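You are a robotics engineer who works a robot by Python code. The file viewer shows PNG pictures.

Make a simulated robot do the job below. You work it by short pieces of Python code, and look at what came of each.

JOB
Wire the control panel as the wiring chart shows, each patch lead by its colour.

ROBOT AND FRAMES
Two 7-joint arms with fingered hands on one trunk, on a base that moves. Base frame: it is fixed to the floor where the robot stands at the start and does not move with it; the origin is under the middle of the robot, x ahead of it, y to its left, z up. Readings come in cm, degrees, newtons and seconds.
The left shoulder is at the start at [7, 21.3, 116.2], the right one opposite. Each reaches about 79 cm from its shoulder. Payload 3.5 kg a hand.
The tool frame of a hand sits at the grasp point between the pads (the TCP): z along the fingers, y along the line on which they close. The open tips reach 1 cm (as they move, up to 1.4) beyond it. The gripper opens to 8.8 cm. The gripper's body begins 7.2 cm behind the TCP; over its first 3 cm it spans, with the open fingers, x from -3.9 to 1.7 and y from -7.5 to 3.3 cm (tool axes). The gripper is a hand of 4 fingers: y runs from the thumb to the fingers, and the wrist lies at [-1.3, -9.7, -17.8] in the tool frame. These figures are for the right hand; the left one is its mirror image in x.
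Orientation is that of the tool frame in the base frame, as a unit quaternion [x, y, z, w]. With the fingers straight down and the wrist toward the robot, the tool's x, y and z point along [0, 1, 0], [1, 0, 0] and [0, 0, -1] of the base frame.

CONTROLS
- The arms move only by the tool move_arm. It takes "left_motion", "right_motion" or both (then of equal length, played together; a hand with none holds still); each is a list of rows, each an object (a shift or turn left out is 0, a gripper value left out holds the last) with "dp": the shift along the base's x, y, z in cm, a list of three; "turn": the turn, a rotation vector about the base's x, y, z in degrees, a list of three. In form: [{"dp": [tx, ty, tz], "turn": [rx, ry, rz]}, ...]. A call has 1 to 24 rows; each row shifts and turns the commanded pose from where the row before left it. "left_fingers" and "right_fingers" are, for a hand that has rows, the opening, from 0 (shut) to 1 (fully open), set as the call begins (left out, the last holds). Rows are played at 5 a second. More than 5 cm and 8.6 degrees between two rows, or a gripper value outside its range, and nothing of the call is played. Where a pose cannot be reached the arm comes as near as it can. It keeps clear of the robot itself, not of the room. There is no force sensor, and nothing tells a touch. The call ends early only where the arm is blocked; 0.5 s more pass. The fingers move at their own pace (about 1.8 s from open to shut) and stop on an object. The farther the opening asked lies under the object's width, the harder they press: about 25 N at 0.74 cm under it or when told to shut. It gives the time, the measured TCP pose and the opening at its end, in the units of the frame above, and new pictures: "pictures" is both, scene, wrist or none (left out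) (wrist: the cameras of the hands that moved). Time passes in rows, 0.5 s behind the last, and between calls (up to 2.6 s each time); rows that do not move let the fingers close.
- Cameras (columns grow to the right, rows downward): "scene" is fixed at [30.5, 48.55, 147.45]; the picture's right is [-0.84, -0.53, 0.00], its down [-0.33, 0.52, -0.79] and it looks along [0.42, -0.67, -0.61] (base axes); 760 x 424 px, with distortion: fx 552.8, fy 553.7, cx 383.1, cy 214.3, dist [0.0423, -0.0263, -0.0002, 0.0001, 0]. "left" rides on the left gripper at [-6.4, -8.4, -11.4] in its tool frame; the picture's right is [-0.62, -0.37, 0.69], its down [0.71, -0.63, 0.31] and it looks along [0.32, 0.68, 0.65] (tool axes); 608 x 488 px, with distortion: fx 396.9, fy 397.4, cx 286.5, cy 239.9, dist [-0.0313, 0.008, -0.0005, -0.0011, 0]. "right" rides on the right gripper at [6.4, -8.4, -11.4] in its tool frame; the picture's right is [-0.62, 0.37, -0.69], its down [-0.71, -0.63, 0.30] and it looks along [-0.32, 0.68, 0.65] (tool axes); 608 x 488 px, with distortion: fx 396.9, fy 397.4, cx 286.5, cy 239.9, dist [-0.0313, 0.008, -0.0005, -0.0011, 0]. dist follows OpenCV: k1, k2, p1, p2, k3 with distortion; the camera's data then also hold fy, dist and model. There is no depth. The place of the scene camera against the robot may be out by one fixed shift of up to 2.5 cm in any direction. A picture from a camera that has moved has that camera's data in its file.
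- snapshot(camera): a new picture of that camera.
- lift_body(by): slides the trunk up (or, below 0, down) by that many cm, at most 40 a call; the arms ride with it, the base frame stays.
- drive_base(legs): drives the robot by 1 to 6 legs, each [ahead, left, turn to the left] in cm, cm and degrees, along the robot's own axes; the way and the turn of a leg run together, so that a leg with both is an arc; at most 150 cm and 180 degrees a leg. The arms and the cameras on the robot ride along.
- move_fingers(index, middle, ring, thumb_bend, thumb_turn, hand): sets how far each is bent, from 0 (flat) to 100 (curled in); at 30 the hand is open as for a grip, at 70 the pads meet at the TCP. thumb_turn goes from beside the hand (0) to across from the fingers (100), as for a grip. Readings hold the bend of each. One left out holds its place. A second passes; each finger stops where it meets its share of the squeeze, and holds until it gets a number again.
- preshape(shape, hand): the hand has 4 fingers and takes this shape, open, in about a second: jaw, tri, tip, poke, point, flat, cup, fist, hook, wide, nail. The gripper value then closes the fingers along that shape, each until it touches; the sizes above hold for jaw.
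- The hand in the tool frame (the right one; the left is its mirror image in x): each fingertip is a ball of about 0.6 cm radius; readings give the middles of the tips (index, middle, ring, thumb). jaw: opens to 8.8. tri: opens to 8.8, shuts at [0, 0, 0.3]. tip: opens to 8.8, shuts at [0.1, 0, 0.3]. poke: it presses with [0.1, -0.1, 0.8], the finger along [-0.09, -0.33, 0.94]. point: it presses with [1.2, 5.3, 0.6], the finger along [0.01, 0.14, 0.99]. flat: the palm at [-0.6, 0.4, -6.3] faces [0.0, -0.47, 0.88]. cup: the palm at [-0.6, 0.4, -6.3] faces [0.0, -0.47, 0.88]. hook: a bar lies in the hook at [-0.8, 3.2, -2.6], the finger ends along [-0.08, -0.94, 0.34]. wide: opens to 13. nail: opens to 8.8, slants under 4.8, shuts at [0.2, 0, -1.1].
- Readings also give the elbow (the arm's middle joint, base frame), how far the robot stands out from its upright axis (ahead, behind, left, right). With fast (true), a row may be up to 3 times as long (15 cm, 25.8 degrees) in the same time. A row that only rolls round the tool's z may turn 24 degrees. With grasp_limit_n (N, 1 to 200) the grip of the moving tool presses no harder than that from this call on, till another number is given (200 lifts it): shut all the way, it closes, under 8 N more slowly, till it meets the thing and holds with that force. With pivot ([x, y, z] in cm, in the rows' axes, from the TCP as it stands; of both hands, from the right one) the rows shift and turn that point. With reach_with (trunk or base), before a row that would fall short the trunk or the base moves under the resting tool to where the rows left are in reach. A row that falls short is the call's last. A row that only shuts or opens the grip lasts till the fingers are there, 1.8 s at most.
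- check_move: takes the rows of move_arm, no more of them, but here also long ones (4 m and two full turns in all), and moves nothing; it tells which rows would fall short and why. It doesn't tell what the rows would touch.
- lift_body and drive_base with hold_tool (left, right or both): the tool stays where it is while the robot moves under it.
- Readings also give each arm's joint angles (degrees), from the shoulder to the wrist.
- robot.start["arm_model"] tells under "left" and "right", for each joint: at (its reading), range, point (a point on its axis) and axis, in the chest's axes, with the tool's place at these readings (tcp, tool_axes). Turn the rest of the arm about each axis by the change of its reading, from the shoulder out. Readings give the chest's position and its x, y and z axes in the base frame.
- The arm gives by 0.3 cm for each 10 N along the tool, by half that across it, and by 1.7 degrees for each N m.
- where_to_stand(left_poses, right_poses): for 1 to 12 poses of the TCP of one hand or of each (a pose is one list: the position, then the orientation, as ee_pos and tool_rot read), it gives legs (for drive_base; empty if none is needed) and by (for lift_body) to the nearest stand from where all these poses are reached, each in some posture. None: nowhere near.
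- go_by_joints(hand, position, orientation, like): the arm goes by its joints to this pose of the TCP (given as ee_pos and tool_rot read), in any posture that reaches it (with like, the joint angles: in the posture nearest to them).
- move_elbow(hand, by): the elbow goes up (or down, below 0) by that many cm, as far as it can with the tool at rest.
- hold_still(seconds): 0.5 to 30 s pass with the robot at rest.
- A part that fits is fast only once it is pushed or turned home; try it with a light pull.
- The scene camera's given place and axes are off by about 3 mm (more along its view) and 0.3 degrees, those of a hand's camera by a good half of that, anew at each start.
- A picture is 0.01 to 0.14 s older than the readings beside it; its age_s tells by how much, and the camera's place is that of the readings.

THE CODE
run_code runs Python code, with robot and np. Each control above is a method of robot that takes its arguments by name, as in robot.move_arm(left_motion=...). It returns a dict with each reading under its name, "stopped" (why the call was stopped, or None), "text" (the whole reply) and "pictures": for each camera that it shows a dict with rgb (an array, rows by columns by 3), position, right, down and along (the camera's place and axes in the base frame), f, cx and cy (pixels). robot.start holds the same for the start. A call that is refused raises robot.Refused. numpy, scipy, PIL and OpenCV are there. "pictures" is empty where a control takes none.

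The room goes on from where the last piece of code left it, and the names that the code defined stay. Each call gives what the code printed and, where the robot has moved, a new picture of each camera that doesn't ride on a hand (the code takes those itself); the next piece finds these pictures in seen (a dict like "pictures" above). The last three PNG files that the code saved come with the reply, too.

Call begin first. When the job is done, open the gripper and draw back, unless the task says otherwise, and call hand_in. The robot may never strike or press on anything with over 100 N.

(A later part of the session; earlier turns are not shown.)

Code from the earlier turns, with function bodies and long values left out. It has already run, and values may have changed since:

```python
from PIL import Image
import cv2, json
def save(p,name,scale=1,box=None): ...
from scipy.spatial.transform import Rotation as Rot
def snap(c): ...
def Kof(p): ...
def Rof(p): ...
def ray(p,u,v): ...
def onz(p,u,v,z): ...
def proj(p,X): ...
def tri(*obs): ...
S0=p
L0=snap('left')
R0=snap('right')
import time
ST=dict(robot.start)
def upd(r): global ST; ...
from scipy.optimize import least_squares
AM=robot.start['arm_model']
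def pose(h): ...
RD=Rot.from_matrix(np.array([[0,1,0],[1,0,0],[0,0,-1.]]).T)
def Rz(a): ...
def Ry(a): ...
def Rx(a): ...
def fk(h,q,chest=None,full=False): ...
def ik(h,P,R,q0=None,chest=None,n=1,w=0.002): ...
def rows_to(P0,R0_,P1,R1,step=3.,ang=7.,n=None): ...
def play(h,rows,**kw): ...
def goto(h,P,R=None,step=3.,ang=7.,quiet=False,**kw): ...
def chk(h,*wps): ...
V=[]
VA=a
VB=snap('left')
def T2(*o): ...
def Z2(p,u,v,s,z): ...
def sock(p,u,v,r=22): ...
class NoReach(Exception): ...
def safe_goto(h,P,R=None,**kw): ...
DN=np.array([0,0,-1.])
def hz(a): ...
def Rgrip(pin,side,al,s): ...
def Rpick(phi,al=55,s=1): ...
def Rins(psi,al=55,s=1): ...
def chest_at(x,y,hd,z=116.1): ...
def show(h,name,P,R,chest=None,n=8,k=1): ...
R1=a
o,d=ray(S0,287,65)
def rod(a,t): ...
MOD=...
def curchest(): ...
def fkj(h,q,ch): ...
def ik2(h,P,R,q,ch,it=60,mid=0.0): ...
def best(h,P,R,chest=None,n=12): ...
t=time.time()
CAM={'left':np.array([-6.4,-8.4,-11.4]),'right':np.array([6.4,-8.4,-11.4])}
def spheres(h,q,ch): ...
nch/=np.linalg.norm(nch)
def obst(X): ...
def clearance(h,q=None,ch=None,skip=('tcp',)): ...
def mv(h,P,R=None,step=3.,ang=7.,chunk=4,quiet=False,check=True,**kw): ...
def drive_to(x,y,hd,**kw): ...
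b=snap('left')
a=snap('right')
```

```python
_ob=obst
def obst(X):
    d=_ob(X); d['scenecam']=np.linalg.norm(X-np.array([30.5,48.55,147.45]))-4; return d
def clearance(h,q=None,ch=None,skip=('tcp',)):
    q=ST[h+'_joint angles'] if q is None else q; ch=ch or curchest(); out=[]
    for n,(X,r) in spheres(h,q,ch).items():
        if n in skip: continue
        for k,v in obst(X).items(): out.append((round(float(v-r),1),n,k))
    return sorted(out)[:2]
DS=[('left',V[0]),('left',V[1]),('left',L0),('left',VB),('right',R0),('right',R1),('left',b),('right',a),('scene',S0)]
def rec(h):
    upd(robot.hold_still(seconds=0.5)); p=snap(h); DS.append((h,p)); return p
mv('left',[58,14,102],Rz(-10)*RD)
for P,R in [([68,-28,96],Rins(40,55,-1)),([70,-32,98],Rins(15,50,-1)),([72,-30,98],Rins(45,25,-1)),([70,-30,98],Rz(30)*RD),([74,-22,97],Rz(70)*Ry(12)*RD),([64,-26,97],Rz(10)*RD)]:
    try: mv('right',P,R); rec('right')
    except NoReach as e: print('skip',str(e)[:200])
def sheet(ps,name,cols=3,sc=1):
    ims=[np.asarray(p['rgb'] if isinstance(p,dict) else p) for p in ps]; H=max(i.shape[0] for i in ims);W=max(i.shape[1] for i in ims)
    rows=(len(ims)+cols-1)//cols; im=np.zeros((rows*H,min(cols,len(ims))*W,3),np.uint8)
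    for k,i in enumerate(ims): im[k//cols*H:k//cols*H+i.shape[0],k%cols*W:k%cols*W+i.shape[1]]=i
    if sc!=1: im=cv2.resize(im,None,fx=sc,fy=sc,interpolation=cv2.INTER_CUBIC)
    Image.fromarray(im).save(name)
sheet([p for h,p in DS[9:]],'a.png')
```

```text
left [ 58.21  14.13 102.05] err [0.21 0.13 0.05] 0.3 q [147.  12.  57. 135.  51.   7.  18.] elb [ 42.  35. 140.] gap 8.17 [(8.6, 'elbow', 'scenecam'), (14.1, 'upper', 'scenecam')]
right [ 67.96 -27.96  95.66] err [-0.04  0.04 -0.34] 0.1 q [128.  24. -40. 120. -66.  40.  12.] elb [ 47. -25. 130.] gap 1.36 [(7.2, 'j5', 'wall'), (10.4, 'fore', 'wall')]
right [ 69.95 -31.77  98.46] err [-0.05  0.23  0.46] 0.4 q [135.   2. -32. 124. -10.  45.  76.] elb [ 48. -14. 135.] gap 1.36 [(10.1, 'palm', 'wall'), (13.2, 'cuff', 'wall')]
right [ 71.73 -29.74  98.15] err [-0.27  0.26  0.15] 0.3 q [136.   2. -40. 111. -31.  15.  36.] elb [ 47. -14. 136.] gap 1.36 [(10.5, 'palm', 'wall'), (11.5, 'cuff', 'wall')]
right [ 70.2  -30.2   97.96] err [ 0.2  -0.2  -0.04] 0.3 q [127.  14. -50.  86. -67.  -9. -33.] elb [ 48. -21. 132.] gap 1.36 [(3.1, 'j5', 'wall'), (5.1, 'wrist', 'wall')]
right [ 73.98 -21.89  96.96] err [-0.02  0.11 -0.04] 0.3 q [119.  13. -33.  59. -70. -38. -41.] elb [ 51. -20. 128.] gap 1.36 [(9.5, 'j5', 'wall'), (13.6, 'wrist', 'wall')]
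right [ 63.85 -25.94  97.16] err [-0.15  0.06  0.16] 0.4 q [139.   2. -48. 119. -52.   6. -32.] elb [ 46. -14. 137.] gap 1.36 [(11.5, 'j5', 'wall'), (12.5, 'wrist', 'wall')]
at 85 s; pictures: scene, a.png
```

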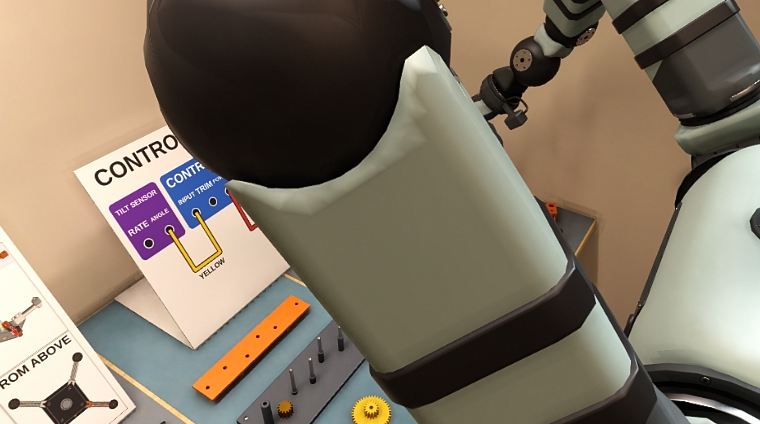

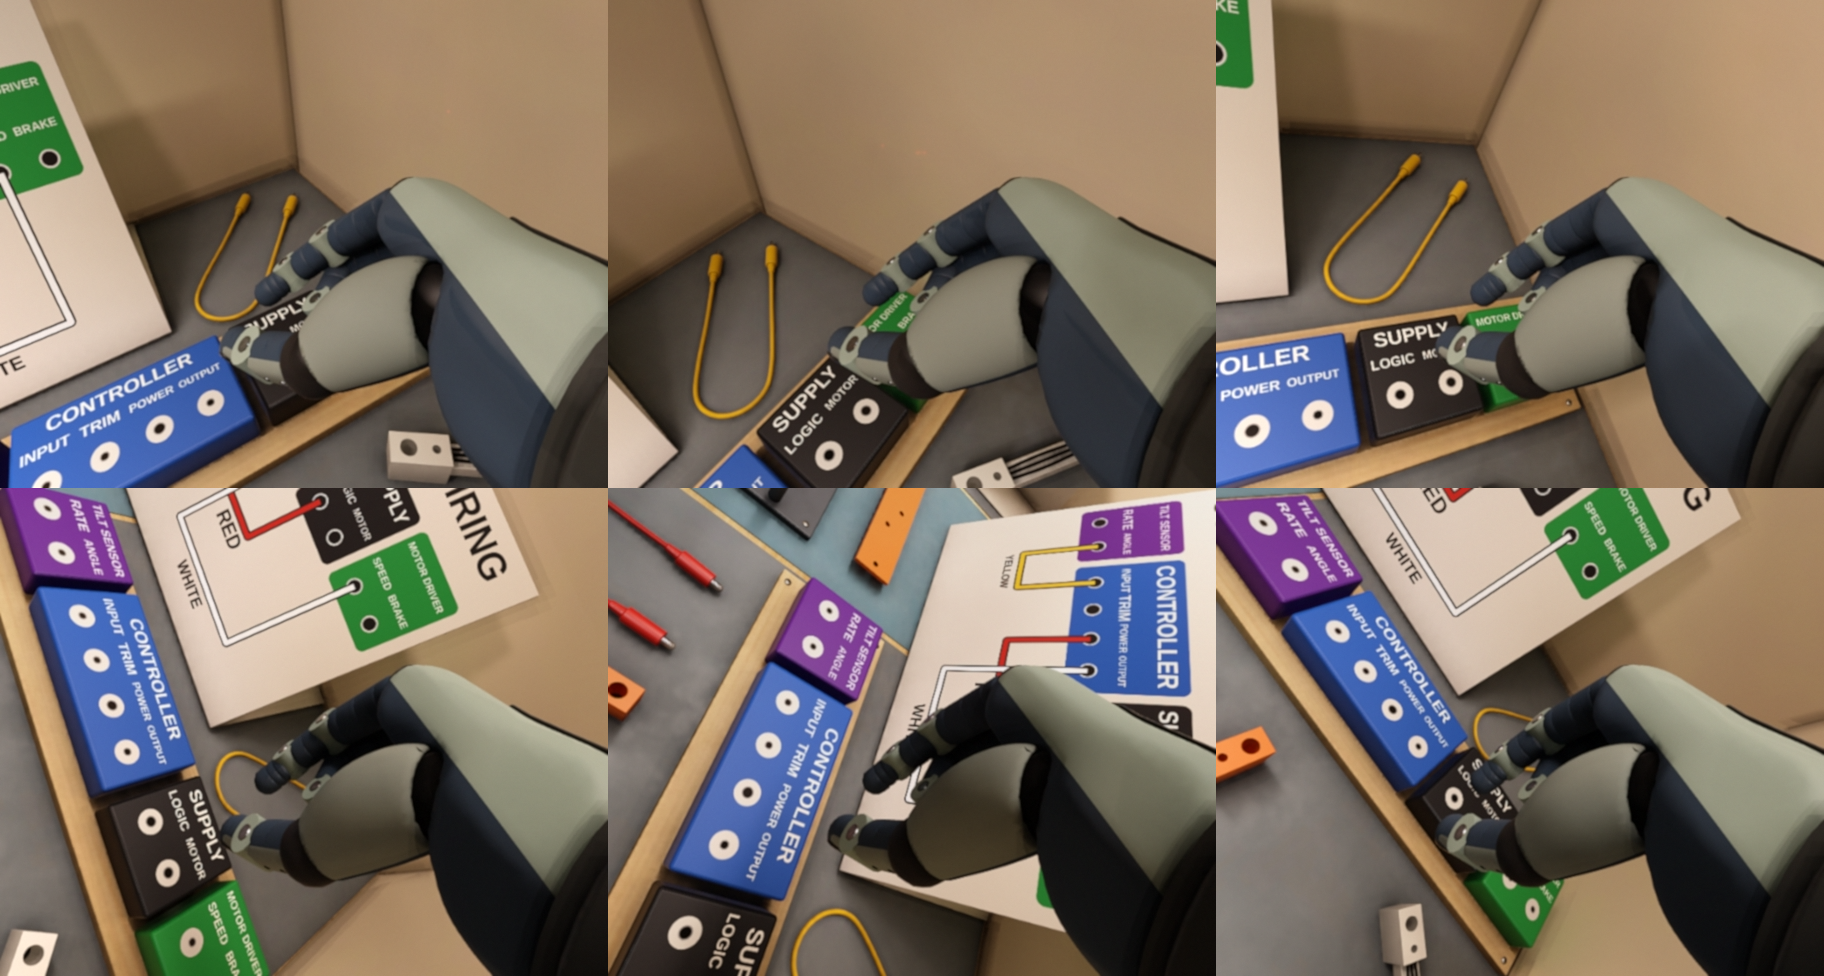

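```python
CAX={'left':np.array([[-0.6193,-0.3704,0.6923],[0.7151,-0.6302,0.3026],[0.3241,0.6824,0.6552]]).T,
     'right':np.array([[-0.6184,0.3719,-0.6923],[-0.7163,-0.629,0.3021],[-0.3231,0.6827,0.6553]]).T}
CAX={k:Rot.from_matrix(v) for k,v in CAX.items()}
def lookpose(h,X,az,el,dist,roll,px):
    # line of sight az/el (down positive) to X, X seen at pixel px, picture rolled about the sight line
    d=hz(az)*np.cos(np.radians(el))+DN*np.sin(np.radians(el))
    c=np.array([(px[0]-286.5)/397,(px[1]-240)/397,1]);c/=np.linalg.norm(c)
    r=np.cross(d,[0,0,1.]);r/=np.linalg.norm(r);B=Rot.from_matrix(np.stack([r,np.cross(d,r),d],1))
    ax=np.cross(c,[0,0,1.]);Rc=Rot.from_rotvec(ax/np.linalg.norm(ax)*np.arccos(c[2]))
    Rcam=B*Rz(roll)*Rc; Rt=Rcam*CAX[h].inv()
    return np.array(X)-dist*d-Rt.apply(CAM[h]),Rt
def handpts(h,P,T):
    s=1 if h=='right' else -1
    return [(P+T@np.array([x*s,y,z]),r) for x,y,z,r in [(0,0,0,1.0),(0,2.5,-2,1.5),(-2.3,2.5,-2.5,1.5),(0,-2.5,-2,1.5),(0,-2.5,-5.5,2.2),(-1,2,-6,3)]]
def allsph(h,q,ch):
    P,T,pts,_=fkj(h,q,ch); return list(spheres(h,q,ch).values())+handpts(h,P,T)
def segd(a,b,c):
    t=np.clip((c-a)@(b-a)/((b-a)@(b-a)),0,1); return np.linalg.norm(a+t*(b-a)-c)
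def findlook(h,X,azs,els,dists=(20,24,28),rolls=range(-90,91,20),other_q=None,zmin=87,top=5,ch=None,q0=None):
    ch=ch or curchest(); o='right' if h=='left' else 'left'; X=np.array(X,float)
    osp=allsph(o,other_q if other_q is not None else ST[o+'_joint angles'],ch); rg=MOD[h]['rg']; res=[]
    q0=np.array(q0 if q0 is not None else ST[h+'_joint angles'])
    pxs=[(450,170),(480,280),(330,110)] if h=='left' else [(130,170),(110,280),(250,110)]
    for az in azs:
      for el in els:
        for dist in dists:
          for roll in rolls:
            for px in pxs:
                P,R=lookpose(h,X,az,el,dist,roll,px); T=R.as_matrix()
                hp=handpts(h,P,T)+[(P+T@CAM[h],2.2),(P+T@np.array([0,-9.7,-17.8]),5)]
                if min(c[2]-r for c,r in hp)<zmin: continue
                if min(min(obst(c).values())-r for c,r in hp)<2.5: continue
                if min(np.linalg.norm(c-c2)-r-r2 for c,r in hp for c2,r2 in osp)<2.5: continue
                e,q,pts=ik2(h,P,R,q0,ch,it=24,mid=15)
                if e>0.1: continue
                m=min((q-rg[:,0]).min(),(rg[:,1]-q).min())
                if m<6: continue
                sp=allsph(h,q,ch)
                if min(c[2]-r for c,r in sp)<zmin or clearance(h,q,ch)[0][0]<2.5: continue
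                if min(np.linalg.norm(c-c2)-r-r2 for c,r in sp for c2,r2 in osp)<2.5: continue
                res.append((dist*2-min(m,25)+0.05*np.abs(q-q0).sum(),dict(az=az,el=el,dist=dist,roll=roll,px=px,m=round(m)),P,R,q))
    res.sort(key=lambda x:x[0])
    for r in res[:top]: print(round(r[0]),r[1],r[2].round(0),r[4].round(0))
    return res
mv('right',[62,-30,106],Rins(15,45,-1))
upd(robot.preshape(shape='tip',hand='left'));play('left',[{}],fingers=0.05)
t=time.time()
for az in (-20,-50,-80):
    print(az);res=findlook('left',[73,-14,84],[az],[25,45],dists=(22,28),top=2)
print(time.time()-t)
```

```text
right [ 61.87 -30.07 105.81] err [-0.13 -0.07 -0.19] 0.3 q [149. -14. -51. 142. -32.  34.  62.] elb [ 42.  -7. 140.] gap 1.36 [(12.2, 'palm', 'wall'), (15.4, 'cuff', 'wall')]
-20
41 {'az': -20, 'el': 45, 'dist': 22, 'roll': 30, 'px': (480, 280), 'm': 12} [71. -7. 91.] [ 98. -11.  64.  85.  44.  46.  -6.]
43 {'az': -20, 'el': 45, 'dist': 22, 'roll': 50, 'px': (480, 280), 'm': 12} [72. -8. 92.] [101. -11.  64.  81.  37.  39. -31.]
-50
30 {'az': -50, 'el': 45, 'dist': 22, 'roll': 10, 'px': (480, 280), 'm': 26} [74. -6. 89.] [ 94.   3.  56.  81.   6.  23. -31.]
32 {'az': -50, 'el': 45, 'dist': 22, 'roll': 30, 'px': (480, 280), 'm': 24} [75. -7. 91.] [ 97.   1.  55.  76.   5.  14. -48.]
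-80
40 {'az': -80, 'el': 45, 'dist': 28, 'roll': -50, 'px': (480, 280), 'm': 38} [73. -0. 90.] [94. 15. 59. 81. 11. -1.  3.]
41 {'az': -80, 'el': 45, 'dist': 28, 'roll': -70, 'px': (330, 110), 'm': 39} [64. -3. 92.] [ 90.  16.  63.  82.  11. -26.  26.]
1.7092523574829102
at 95 s; pictures: scene
```

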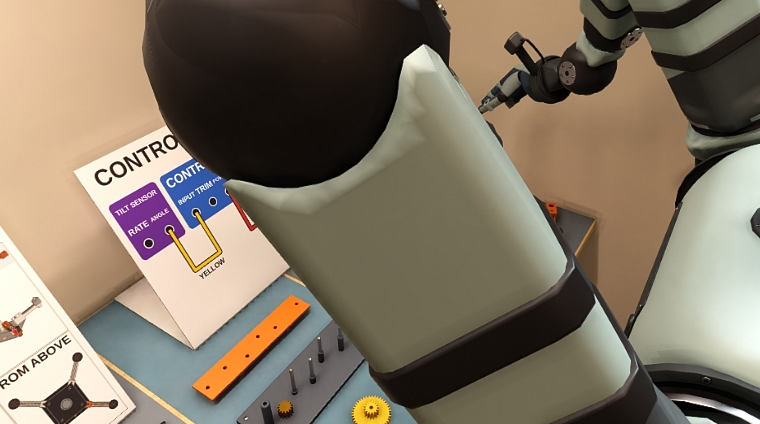

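```python
n0=len(DS)
for az,el,d,roll,px,X in [(-50,45,26,10,(480,280),[73,-14,84]),(-50,35,28,0,(450,170),[73,-21,84]),(-80,45,28,-50,(480,280),[73,-14,84]),(-80,40,28,-30,(450,170),[73,-21,84]),(-30,50,24,40,(450,200),[73,-17,84]),(-60,70,24,-10,(450,200),[64,-10,81])]:
    P,R=lookpose('left',X,az,el,d,roll,px); print(P)
    if P[2]<89 or P[0]>78: print('skip');continue
    try: mv('left',P,R); rec('left')
    except NoReach as e: print('skip',str(e)[:200])
sheet([p for h,p in DS[n0:]],'a.png')
```

```text
[72.24 -3.57 92.1 ]
left [72.09 -3.36 92.18] err [-0.15  0.21  0.08] 0.4 q [107.   5.  48.  94.   3.  26. -21.] elb [ 54.  32. 123.] gap 0.25 [(11.9, 'palm', 'panel'), (15.0, 'palm', 'table')]
[67.37 -6.67 87.9 ]
skip
[73.44 -0.16 89.86]
left [73.45 -0.3  89.77] err [ 0.01 -0.14 -0.09] 0.3 q [96. 14. 56. 82.  9.  0.  5.] elb [ 54.  36. 118.] gap 0.25 [(10.5, 'palm', 'panel'), (10.6, 'palm', 'table')]
[71.97 -5.62 87.81]
skip
[70.76 -8.21 91.58]
left [70.77 -8.   91.71] err [0.01 0.21 0.13] 0.4 q [113. -18.  52.  78.  36.  12. -11.] elb [ 51.  20. 125.] gap 0.25 [(12.1, 'palm', 'panel'), (16.1, 'palm', 'table')]
[63.61 -0.95 88.59]
skip
at 106 s; pictures: scene, a.png
```

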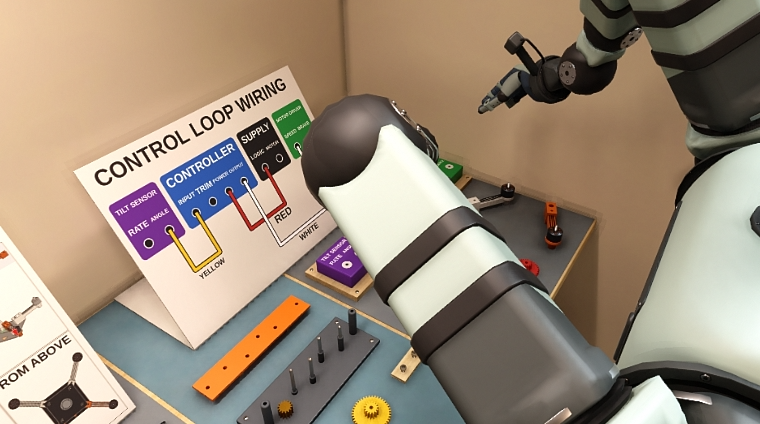

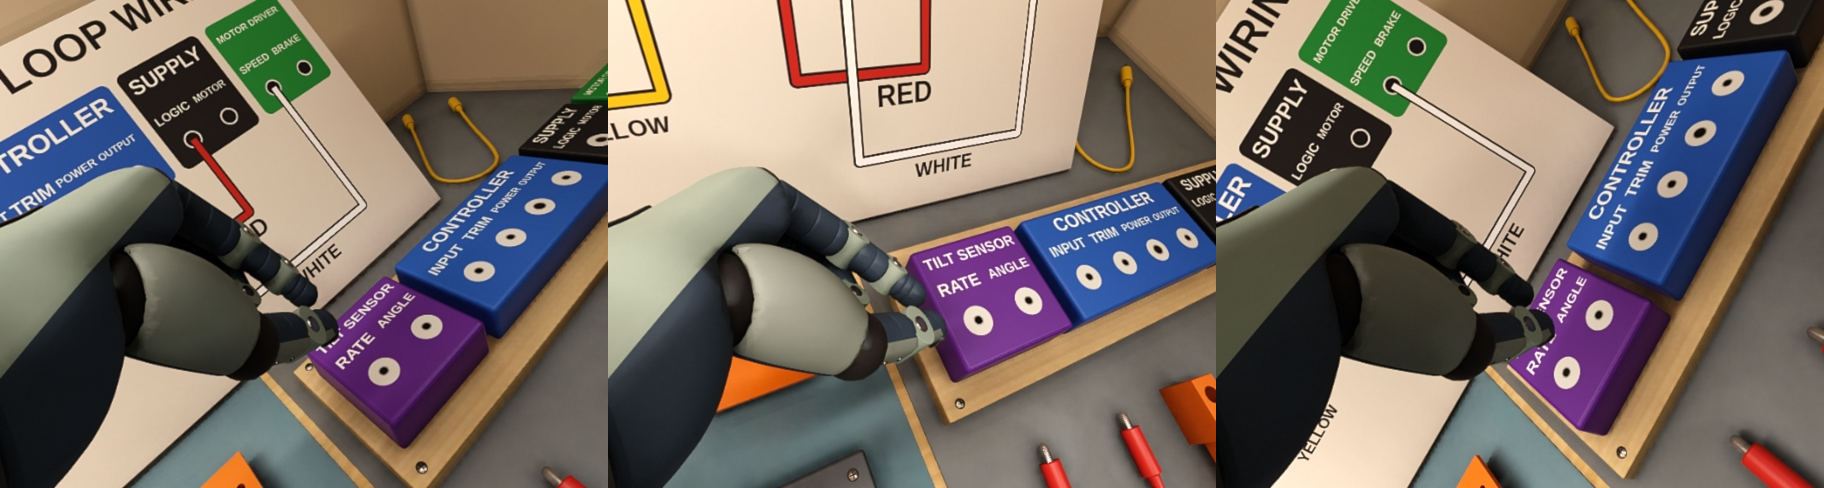

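```python
SK=dict(rate=[73.35,-6.1,84],angle=[73.3,-9.6,84],input=[73.1,-14.6,84],trim=[73,-18,84],power=[72.9,-21.4,84],output=[72.8,-24.8,84],logic=[72.6,-29.7,84],motor=[72.55,-33.3,84],speed=[72.45,-38.1,84],brake=[72.4,-41.65,84])
SK={k:np.array(v,float) for k,v in SK.items()}
def ringfit(p,X,z=None,rad=0.87,tol=0.07):
    # rectify the picture onto the plane of the socket, fit a circle to the ring's outer edge
    X=np.array(X,float); g=np.arange(-1.6,1.6001,0.02); gx,gy=np.meshgrid(g,g)
    pts=np.stack([gx.ravel()+X[0],gy.ravel()+X[1],np.full(gx.size,X[2])],1)
    if (X-p['position'])@p['along']<5: return None
    uv=proj(p,pts).astype(np.float32); H,W=np.asarray(p['rgb']).shape[:2]
    c=proj(p,X)
    if not(8<c[0]<W-8 and 8<c[1]<H-8): return None
    cc=(X-p['position'])@Rof(p)
    if abs(cc[0]/cc[2])>1 or abs(cc[1]/cc[2])>1: return None
    im=cv2.remap(np.asarray(p['rgb']).astype(np.float32).min(2),uv[:,0].reshape(gx.shape),uv[:,1].reshape(gx.shape),cv2.INTER_CUBIC)
    hi=np.percentile(im,92);lo=np.percentile(im,35)
    if hi-lo<60: return None
    m=(im>(hi+lo)/2).astype(np.uint8); cs,_=cv2.findContours(m,cv2.RETR_EXTERNAL,cv2.CHAIN_APPROX_NONE)
    if not cs: return None
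    c=max(cs,key=cv2.contourArea)[:,0,:]*0.02-1.6
    A=np.c_[2*c,np.ones(len(c))]; s=np.linalg.lstsq(A,(c**2).sum(1),rcond=None)[0]; r=np.sqrt(s[2]+s[0]**2+s[1]**2)
    e=np.std(np.linalg.norm(c-s[:2],axis=1))
    if abs(r-rad)>0.12 or e>0.03: return None
    return X+np.array([s[0],s[1],0]),r,e
def cal(p,d):
    q=dict(p); M=Rof(p); M=Rot.from_matrix(M).as_matrix(); q['position']=np.array(p['position'])+M@d[:3]; M=M@Rot.from_rotvec(np.radians(d[3:])).as_matrix()
    q['right'],q['down'],q['along']=M.T; return q
CAL={'left':np.zeros(6),'right':np.zeros(6),'scene':np.array([-0.9,0,0,0,0,0.])}
def calibrate():
    global CAL,SK,OB
    OB=[]
    for i,(h,p) in enumerate(DS):
        pc=cal(p,CAL[h])
        for k,X in SK.items():
            f=ringfit(pc,X)
            if f: OB.append((i,h,k,proj(pc,f[0]),f[1]))
    ks=list(SK); hs=['left','right','scene']
    def f(x):
        C={h:x[6*j:6*j+6] for j,h in enumerate(hs)}; S={k:x[18+3*j:21+3*j] for j,k in enumerate(ks)}
        pcs=[cal(p,C[h]) for h,p in DS]
        r=[proj(pcs[i],S[k])-uv for i,h,k,uv,_ in OB]
        zs=np.array([S[k][2] for k in ks])
        return np.r_[np.concatenate(r),x[:12]/0.4,x[12:15]/3,x[15:18]/0.4,(zs-zs.mean())/0.01]
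    x0=np.r_[np.concatenate([CAL[h] for h in hs]),np.concatenate([SK[k] for k in ks])]
    s=least_squares(f,x0,loss='soft_l1'); x=s.x
    CAL={h:x[6*j:6*j+6] for j,h in enumerate(hs)}; SK={k:x[18+3*j:21+3*j] for j,k in enumerate(ks)}
    r=s.fun[:2*len(OB)].reshape(-1,2)
    for i,(h,p) in enumerate(DS):
        m=[j for j,o in enumerate(OB) if o[0]==i]
        if m: print(i,h,len(m),r[m].mean(0),r[m].std(0))
    print(CAL);print(SK);print('rad',np.mean([o[4] for o in OB]))
calibrate();calibrate()
```

```text
0 left 6 [-1.16 -0.7 ] [0.31 0.25]
1 left 7 [-1.39 -0.65] [0.06 0.13]
2 left 6 [ 0.08 -0.14] [0.02 0.19]
3 left 1 [0.13 0.13] [0. 0.]
4 right 8 [0.65 0.27] [0.18 0.19]
5 right 7 [-0.43 -1.06] [0.18 0.28]
6 left 3 [1.56 1.37] [0.04 0.14]
7 right 3 [-0.06  1.  ] [0.1  0.03]
8 scene 8 [-0.01  0.  ] [0.08 0.06]
9 right 3 [ 0.84 -1.9 ] [0.2  0.11]
10 right 2 [0.76 0.44] [0.03 0.03]
11 right 4 [0.46 0.07] [0.24 0.21]
12 right 9 [ 0.2  -0.28] [0.14 0.23]
13 right 7 [-0.71  0.2 ] [0.12 0.19]
14 right 8 [-0.45  0.45] [0.14 0.22]
15 left 6 [1.03 0.69] [0.39 0.42]
16 left 6 [ 0.52 -2.03] [0.33 0.76]
17 left 7 [0.02 2.49] [0.24 0.75]
{'left': array([ 0.04,  0.32,  0.18,  0.05,  0.12, -0.32]), 'right': array([ 0.09, -0.05, -0.23,  0.08,  0.19, -0.07]), 'scene': array([-0.92,  0.13,  1.77, -0.01, -0.08, -0.03])}
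{'rate': array([73.33, -5.86, 83.9 ]), 'angle': array([73.28, -9.46, 83.9 ]), 'input': array([ 73.2 , -14.45,  83.9 ]), 'trim': array([ 73.12, -17.84,  83.9 ]), 'power': array([ 73.08, -21.24,  83.9 ]), 'output': array([ 73.02, -24.65,  83.9 ]), 'logic': array([ 72.95, -29.67,  83.9 ]), 'motor': array([ 72.89, -33.27,  83.9 ]), 'speed': array([ 72.78, -38.12,  83.9 ]), 'brake': array([ 72.76, -41.74,  83.9 ])}
rad 0.8756333217284218
0 left 6 [-1.16 -0.7 ] [0.31 0.25]
1 left 7 [-1.39 -0.66] [0.05 0.12]
2 left 6 [ 0.08 -0.14] [0.02 0.19]
3 left 1 [0.14 0.13] [0. 0.]
4 right 8 [0.65 0.27] [0.17 0.19]
5 right 7 [-0.43 -1.06] [0.18 0.29]
6 left 3 [1.56 1.37] [0.04 0.13]
7 right 3 [-0.06  1.  ] [0.1  0.03]
8 scene 8 [-0.01  0.  ] [0.08 0.06]
9 right 3 [ 0.84 -1.91] [0.2  0.12]
10 right 2 [0.75 0.44] [0.02 0.03]
11 right 4 [0.46 0.07] [0.24 0.22]
12 right 9 [ 0.2  -0.28] [0.15 0.23]
13 right 7 [-0.71  0.2 ] [0.12 0.19]
14 right 8 [-0.45  0.45] [0.14 0.22]
15 left 6 [1.03 0.69] [0.39 0.42]
16 left 6 [ 0.52 -2.04] [0.33 0.77]
17 left 7 [0.02 2.49] [0.24 0.75]
{'left': array([ 0.03,  0.32,  0.18,  0.05,  0.12, -0.32]), 'right': array([ 0.09, -0.05, -0.23,  0.08,  0.19, -0.07]), 'scene': array([-0.92,  0.13,  1.78, -0.01, -0.08, -0.04])}
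{'rate': array([73.33, -5.86, 83.9 ]), 'angle': array([73.28, -9.46, 83.9 ]), 'input': array([ 73.2 , -14.45,  83.9 ]), 'trim': array([ 73.12, -17.84,  83.9 ]), 'power': array([ 73.08, -21.24,  83.9 ]), 'output': array([ 73.02, -24.65,  83.9 ]), 'logic': array([ 72.95, -29.67,  83.9 ]), 'motor': array([ 72.89, -33.27,  83.9 ]), 'speed': array([ 72.78, -38.12,  83.9 ]), 'brake': array([ 72.76, -41.74,  83.9 ])}
rad 0.8786526392488329
at 106 s; pictures: none, as the robot has not moved
```

```python
def csnap(h): return cal(snap(h),CAL[h])
def ortho(p,C,half=(4,4),res=0.02,ex=(0,-1,0),ey=(-1,0,0),grid=1.0):
    ex=np.array(ex,float);ey=np.array(ey,float)
    gx,gy=np.meshgrid(np.arange(-half[0],half[0],res),np.arange(-half[1],half[1],res))
    pts=np.array(C,float)+gx.ravel()[:,None]*ex+gy.ravel()[:,None]*ey
    c=(pts-p['position'])@Rof(p); x=c[:,0]/c[:,2];y=c[:,1]/c[:,2];r2=x*x+y*y;k1,k2,p1,p2,k3=p['dist']
    f=1+k1*r2+k2*r2*r2; u=(x*f+2*p1*x*y+p2*(r2+2*x*x))*p['f']+p['cx']; v=(y*f+p1*(r2+2*y*y)+2*p2*x*y)*p['fy']+p['cy']
    im=cv2.remap(np.asarray(p['rgb']),u.reshape(gx.shape).astype(np.float32),v.reshape(gx.shape).astype(np.float32),cv2.INTER_CUBIC)
    if grid:
        for a_ in np.arange(-np.floor(half[0]/grid),np.floor(half[0]/grid)+1)*grid:
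            for b_ in np.arange(-np.floor(half[1]/grid),np.floor(half[1]/grid)+1)*grid:
                cv2.circle(im,(int(round((a_+half[0])/res)),int(round((b_+half[1])/res))),3 if a_==0 and b_==0 else 1,(0,255,255),-1)
    return im
pc=lambda i: cal(DS[i][1],CAL[DS[i][0]])
sheet([ortho(pc(0),[63.5,-7.4,80.6]),ortho(pc(16),[63.5,-7.4,80.6]),ortho(pc(13),[63.5,-7.4,80.6]),ortho(pc(3),[46,-1,80.6]),
 ortho(cal(VA,CAL['left']),[46,-1,80.6]),ortho(cal(VA,CAL['left']),[52,-1.5,80.6]),ortho(pc(17),SK['trim']/2+SK['power']/2),ortho(pc(17),SK['angle'])],'a.png',cols=4)
sheet([ortho(pc(3),[56,-10,80.2],half=(16,16),res=0.04,grid=4),ortho(pc(11),[90,-35,80.3],half=(16,16),res=0.04,grid=4)],'b.png')
```

```text
at 106 s; pictures: a.png, b.png
```

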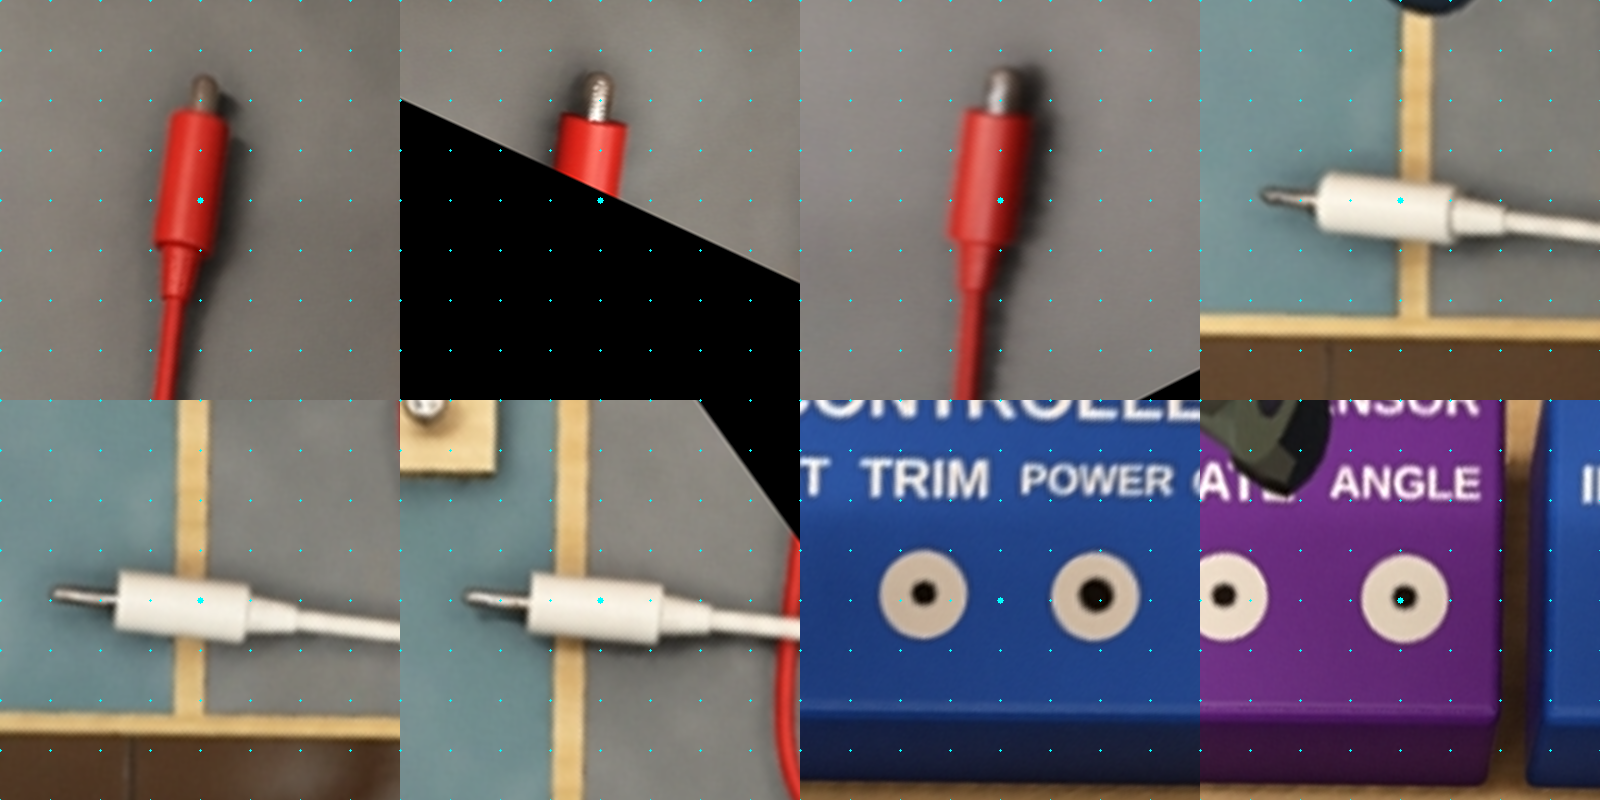

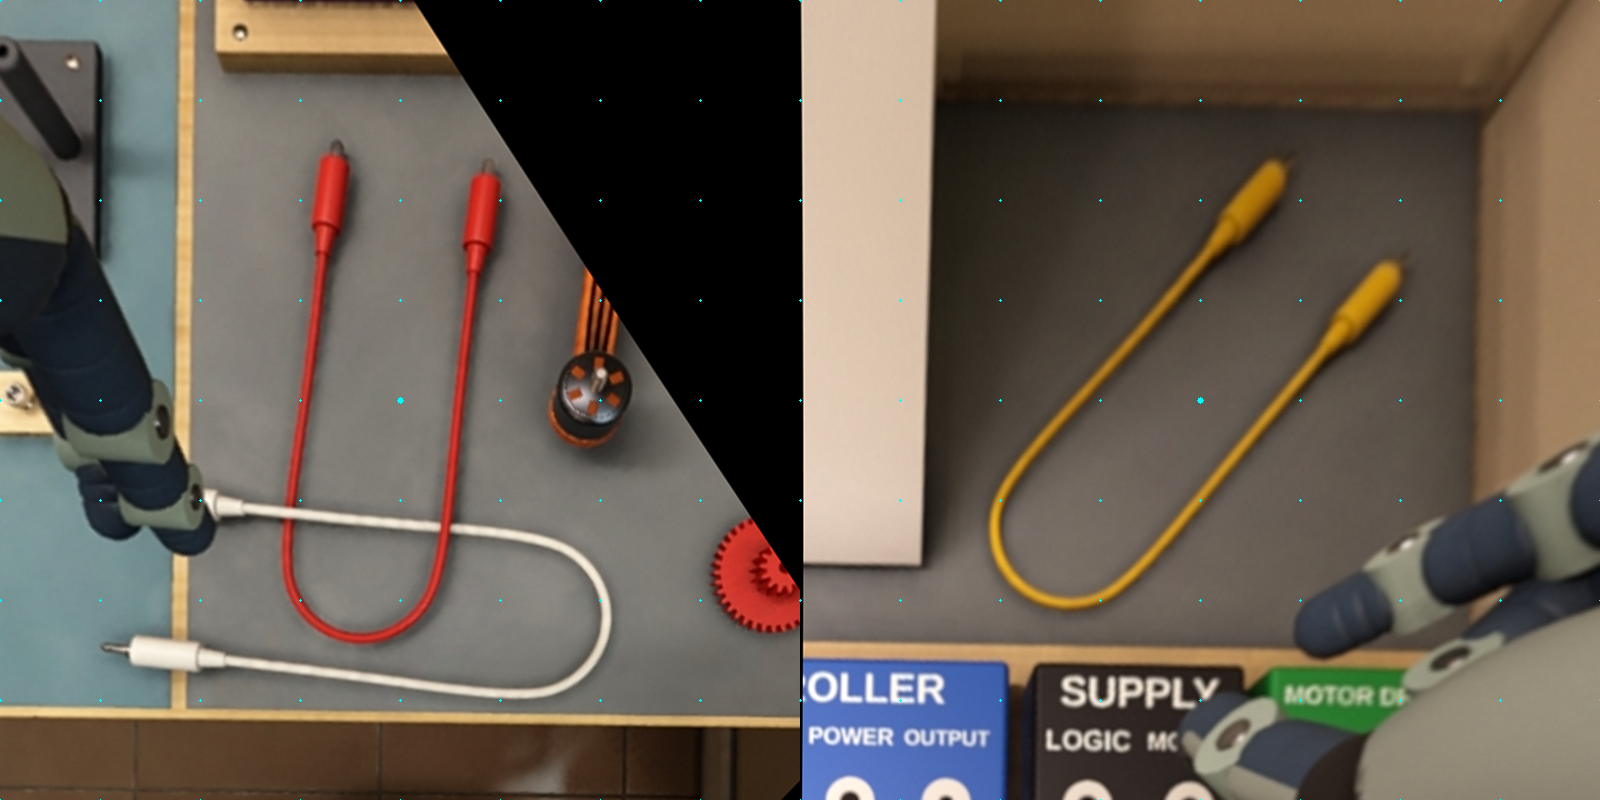

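```python
mv('left',[68,8,100],Rins(-50,45,1))
mv('right',[68,-22,104],Rins(45,55,-1))
res=findlook('left',[66,-24,103],[-50,-70,-90],[0,10],dists=(24,28),top=3)
_,inf,P,R,q=res[0]; mv('left',P,R)
a=csnap('left'); Pr,Rr=pose('right')
print(ST['right_fingertips'])
d=Pr-a['position'];d[2]=0;d/=np.linalg.norm(d)
im=ortho(a,Pr+[-4,0,2],half=(14,9),res=0.025,ex=np.cross(d,[0,0,1]),ey=(0,0,-1),grid=2)
sheet([im],'a.png');save(a,'b.png',2)
```

```text
left [67.96  8.   99.91] err [-0.04  0.   -0.09] 0.4 q [124.  -1.  60. 120.  73.  35.  88.] elb [ 50.  28. 131.] gap 0.25 [(20.0, 'upper', 'scenecam'), (21.5, 'elbow', 'scenecam')]
right [ 68.01 -22.31 104.18] err [ 0.01 -0.31  0.18] 0.4 q [146.  13. -42. 131. -58.  33.  20.] elb [ 42. -20. 138.] gap 1.36 [(11.9, 'j5', 'wall'), (15.0, 'wrist', 'wall')]
33 {'az': -70, 'el': 10, 'dist': 24, 'roll': -90, 'px': (480, 280), 'm': 25} [ 61. -14.  99.] [ 88.   2.  62. 103. -13.  44.  45.]
34 {'az': -70, 'el': 10, 'dist': 24, 'roll': -90, 'px': (450, 170), 'm': 29} [ 57. -16. 100.] [ 82.   6.  67. 104. -14.  27.  40.]
35 {'az': -70, 'el': 10, 'dist': 24, 'roll': -70, 'px': (450, 170), 'm': 29} [ 59. -15.  98.] [ 86.   6.  61. 100. -18.  24.  24.]
left [ 61.31 -14.09  98.97] err [0.19 0.39 0.18] 0.5 q [ 94.  -0.  56. 104. -15.  46.  53.] elb [ 55.  28. 117.] gap 0.25 [(13.7, 'palm', 'panel'), (14.3, 'palm', 'table')]
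[[0.03, 1.25, 0.38], [-0.7, -0.27, -3.9], [-2.1, -0.57, -4.64], [-0.03, -1.33, 0.25]]
at 117 s; pictures: scene, a.png, b.png
```

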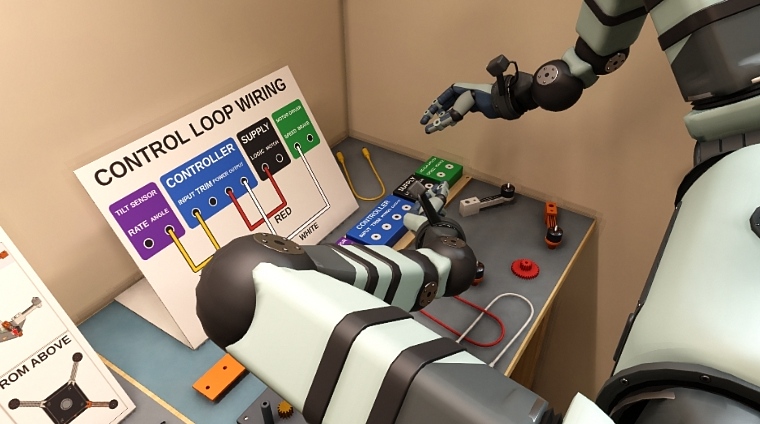

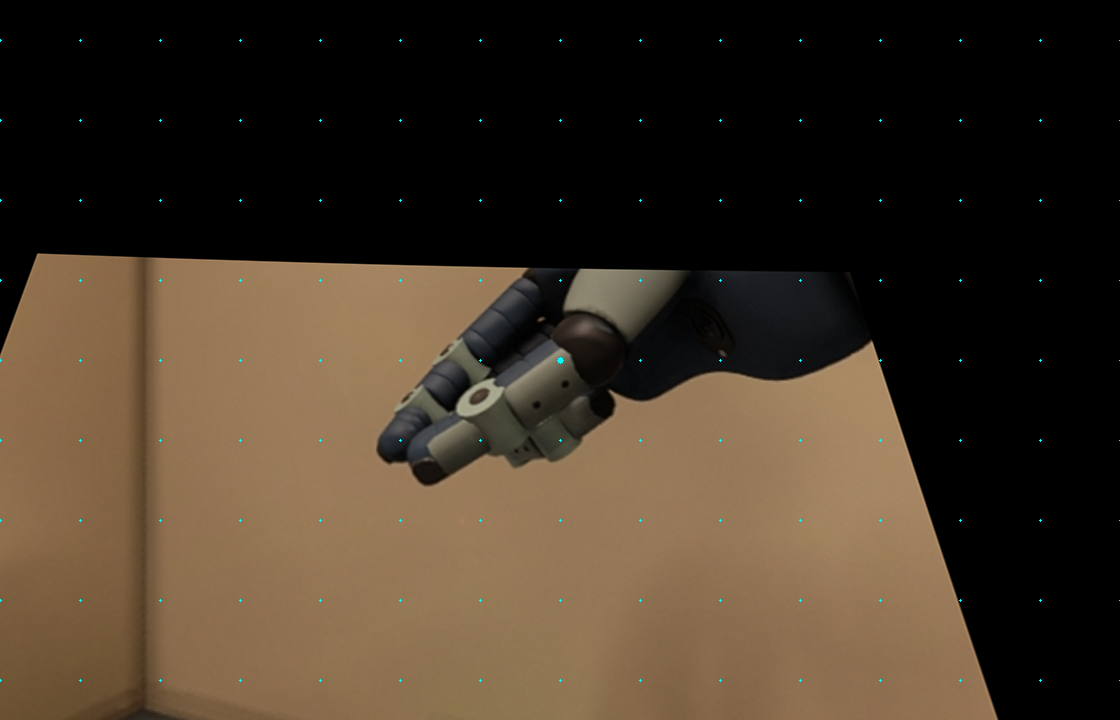

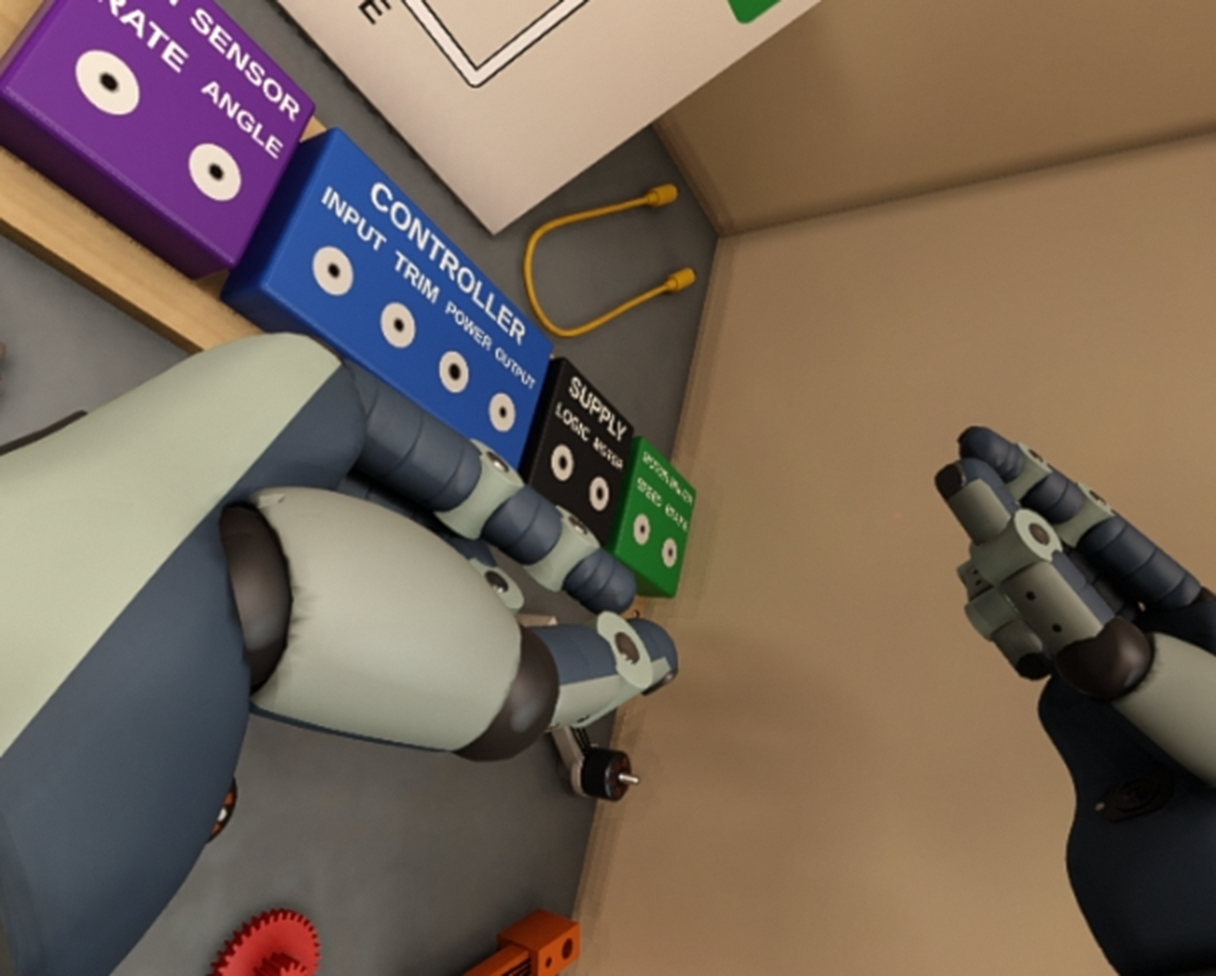

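```python
DS.append(('left',snap('left')))
sc=cal(seen['scene'],CAL['scene'])
def ony(p,u,v,y):
    o,d=ray(p,u,v); return o+d*(y-o[1])/d[1]
for uv in [(677,182),(640,300),(613,360),(597,398),(590,420)]: print(uv,[ony(sc,*uv,y) for y in (4,10,16)])
mv('left',[62,8,103],Rins(-30,30,1))
mv('left',[52,22,100],Ry(70)*RD)
a=csnap('left');save(a,'a.png',2);print(a['position'])
```

```text
(677, 182) [array([ 31.97,   4.  , 121.  ]), array([ 31.97,  10.  , 124.45]), array([ 31.98,  16.  , 127.91])]
(640, 300) [array([ 31.26,   4.  , 107.88]), array([ 31.36,  10.  , 113.12]), array([ 31.46,  16.  , 118.36])]
(613, 360) [array([31.51,  4.  , 98.8 ]), array([ 31.58,  10.  , 105.28]), array([ 31.64,  16.  , 111.77])]
(597, 398) [array([31.62,  4.  , 92.05]), array([31.67, 10.  , 99.46]), array([ 31.72,  16.  , 106.87])]
(590, 420) [array([31.47,  4.  , 87.88]), array([31.54, 10.  , 95.86]), array([ 31.61,  16.  , 103.83])]
left [ 61.98   7.53 103.05] err [-0.02 -0.47  0.05] 0.4 q [137. -16.  69. 111.  83.  -7.  98.] elb [ 45.  21. 136.] gap 0.25 [(20.7, 'upper', 'scenecam'), (22.6, 'elbow', 'scenecam')]
left [ 52.07  22.23 100.09] err [0.07 0.23 0.09] 0.3 q [130.  14.  40. 100.  56. -64. -16.] elb [ 49.  36. 133.] gap 0.25 [(15.4, 'elbow', 'scenecam'), (17.0, 'upper', 'scenecam')]
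[ 59.54  15.95 111.71]
at 126 s; pictures: scene, a.png
```

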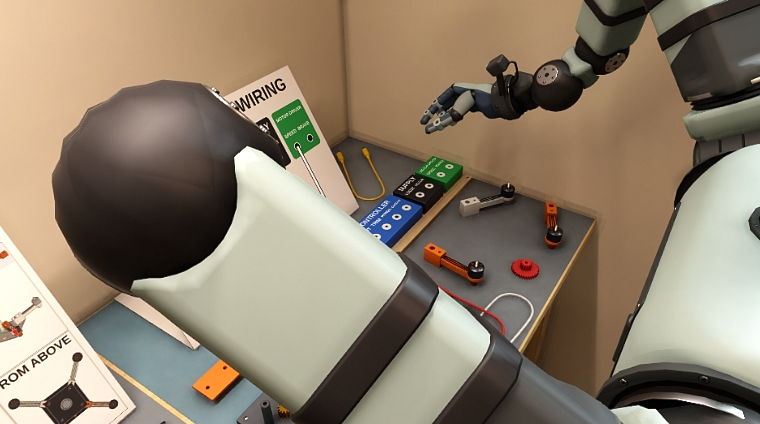

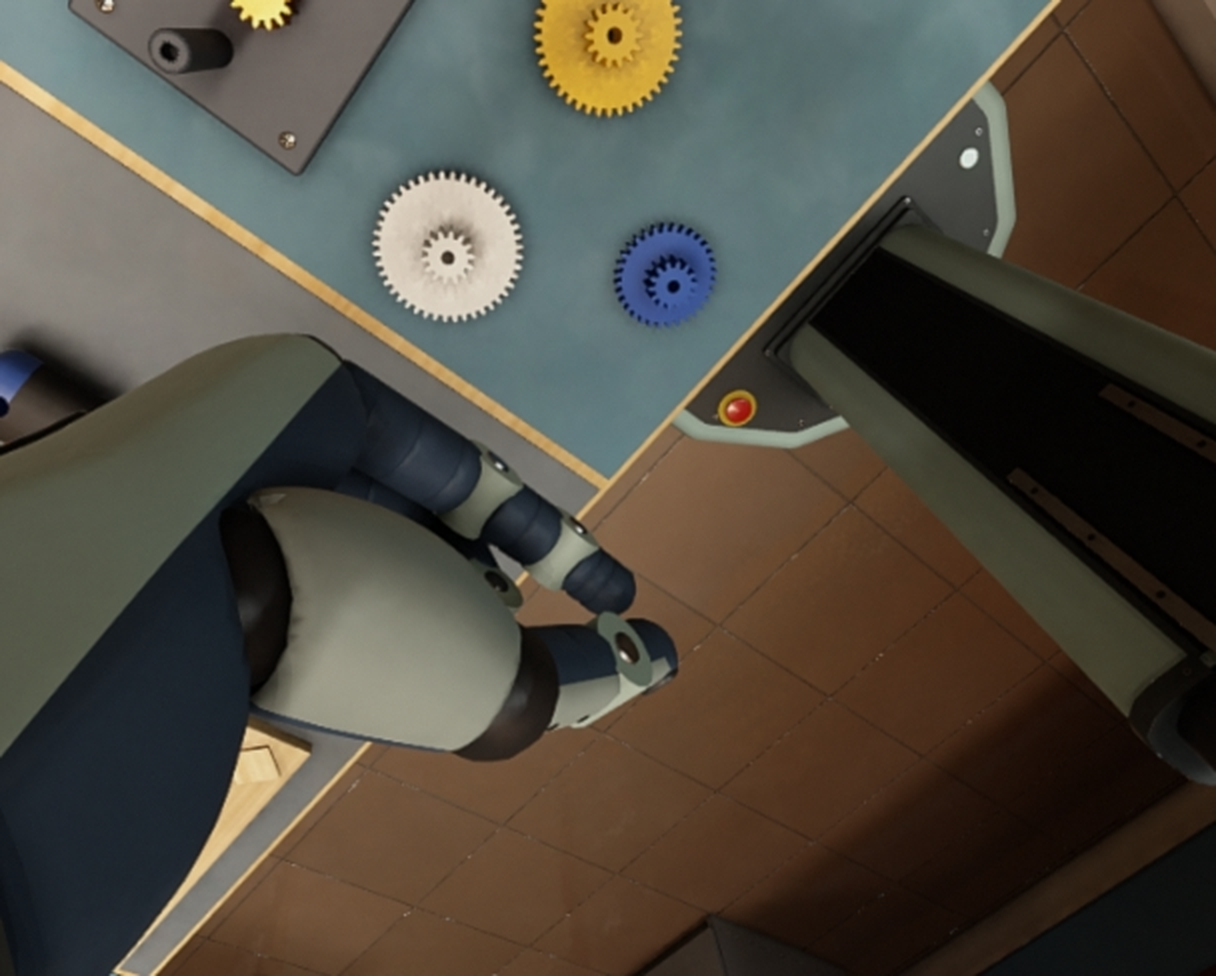

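```python
def drive_to(x,y,hd,**kw):
    x0,y0,h0=ST['robot x, y, heading']; d=Rz(-h0).apply([x-x0,y-y0,0]); legs=[]
    if not kw.get('hold_tool'):
        for hh in np.linspace(h0,hd,4):
            ch=chest_at(x,y,hh,ST['chest position'][2])
            for h in('left','right'):
                c=clearance(h,ch=ch,skip=())
                if c[0][0]<3: raise NoReach(f'drive {h} {c}')
    if np.hypot(d[0],d[1])>0.3: legs.append([d[0],d[1],0])
    if abs(hd-h0)>0.5: legs.append([0,0,hd-h0])
    r=upd(robot.drive_base(legs=legs,**kw)); print('base',ST['robot x, y, heading'],clearance('left'),clearance('right')); return r
for base in [(28,4,0),(28,-2,0),(28,0,8)]:
    ch=chest_at(*base);print(base)
    for al in (50,58):
        res=best('right',[97.3,-36.6,81],Rpick(-40,al,-1),ch)
        for m,q,pts in res[:2]: print(al,round(m),q.round(0),pts[3].round(0),pts[4].round(0),pts[5].round(0),clearance('right',q,ch))
mv('left',[58,26,104],Ry(30)*RD)
mv('right',[68,-20,104],Rins(15,35,-1))
```

```text
(28, 4, 0)
50 46 [  89.   35.   24.   48.  -15.   -5. -100.] [ 60. -33. 113.] [ 77. -38.  99.] [ 83. -37.  95.] [(1.8, 'cam', 'panel'), (2.6, 'cam', 'table')]
50 45 [ 89.  32.  17.  47. -19.  -4. -94.] [ 60. -32. 113.] [ 77. -38. 100.] [ 83. -37.  95.] [(1.8, 'cam', 'panel'), (2.6, 'cam', 'table')]
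58 36 [ 85.  34.  30.  38. -12. -19. -97.] [ 60. -32. 112.] [ 78. -38. 100.] [ 85. -39.  97.] [(2.5, 'wrist', 'wall'), (2.8, 'j5', 'wall')]
58 35 [ 86.  32.  23.  37. -17. -18. -91.] [ 60. -32. 112.] [ 78. -39. 100.] [ 85. -39.  97.] [(2.5, 'j5', 'wall'), (2.5, 'wrist', 'wall')]
(28, -2, 0)
50 55 [  93.   32.   27.   59.   -9.    3. -102.] [ 61. -38. 115.] [ 78. -39. 100.] [ 83. -37.  95.] [(1.4, 'elbow', 'wall'), (1.8, 'cam', 'panel')]
50 52 [ 94.  29.  19.  58. -13.   4. -95.] [ 62. -37. 115.] [ 78. -39. 100.] [ 83. -37.  95.] [(1.8, 'cam', 'panel'), (2.6, 'cam', 'table')]
58 50 [ 91.  32.  31.  52.  -6.  -9. -99.] [ 61. -38. 114.] [ 79. -39. 101.] [ 85. -39.  97.] [(1.5, 'elbow', 'wall'), (1.7, 'fore', 'wall')]
58 49 [ 92.  29.  22.  51. -11.  -8. -92.] [ 61. -37. 115.] [ 79. -39. 101.] [ 85. -39.  97.] [(1.7, 'j5', 'wall'), (2.1, 'fore', 'wall')]
(28, 0, 8)
50 63 [  98.   44.   17.   65.  -16.    6. -101.] [ 63. -36. 116.] [ 78. -39. 100.] [ 83. -37.  95.] [(1.8, 'cam', 'panel'), (2.5, 'j5', 'wall')]
50 63 [ 98.  42.  13.  65. -18.   6. -98.] [ 63. -36. 117.] [ 78. -39. 100.] [ 83. -37.  95.] [(1.8, 'cam', 'panel'), (2.5, 'j5', 'wall')]
58 57 [ 96.  45.  23.  59. -11.  -7. -99.] [ 62. -37. 116.] [ 79. -39. 101.] [ 85. -39.  97.] [(1.7, 'j5', 'wall'), (2.0, 'fore', 'wall')]
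58 57 [ 97.  43.  18.  59. -15.  -6. -95.] [ 63. -36. 116.] [ 79. -40. 101.] [ 85. -39.  97.] [(1.6, 'j5', 'wall'), (2.3, 'fore', 'wall')]
left [ 57.78  25.98 103.92] err [-0.22 -0.02 -0.08] 0.3 q [148.  28.  44. 119.  55. -31.  -8.] elb [ 41.  43. 138.] gap 0.25 [(4.1, 'elbow', 'scenecam'), (12.5, 'upper', 'scenecam')]
right [ 68.07 -19.84 103.9 ] err [ 0.07  0.16 -0.1 ] 0.2 q [156. -15.  -8. 131.  14.  12.  90.] elb [ 39.  -4. 141.] gap 1.36 [(22.5, 'palm', 'wall'), (23.4, 'palm', 'panel')]
at 131 s; pictures: scene
```

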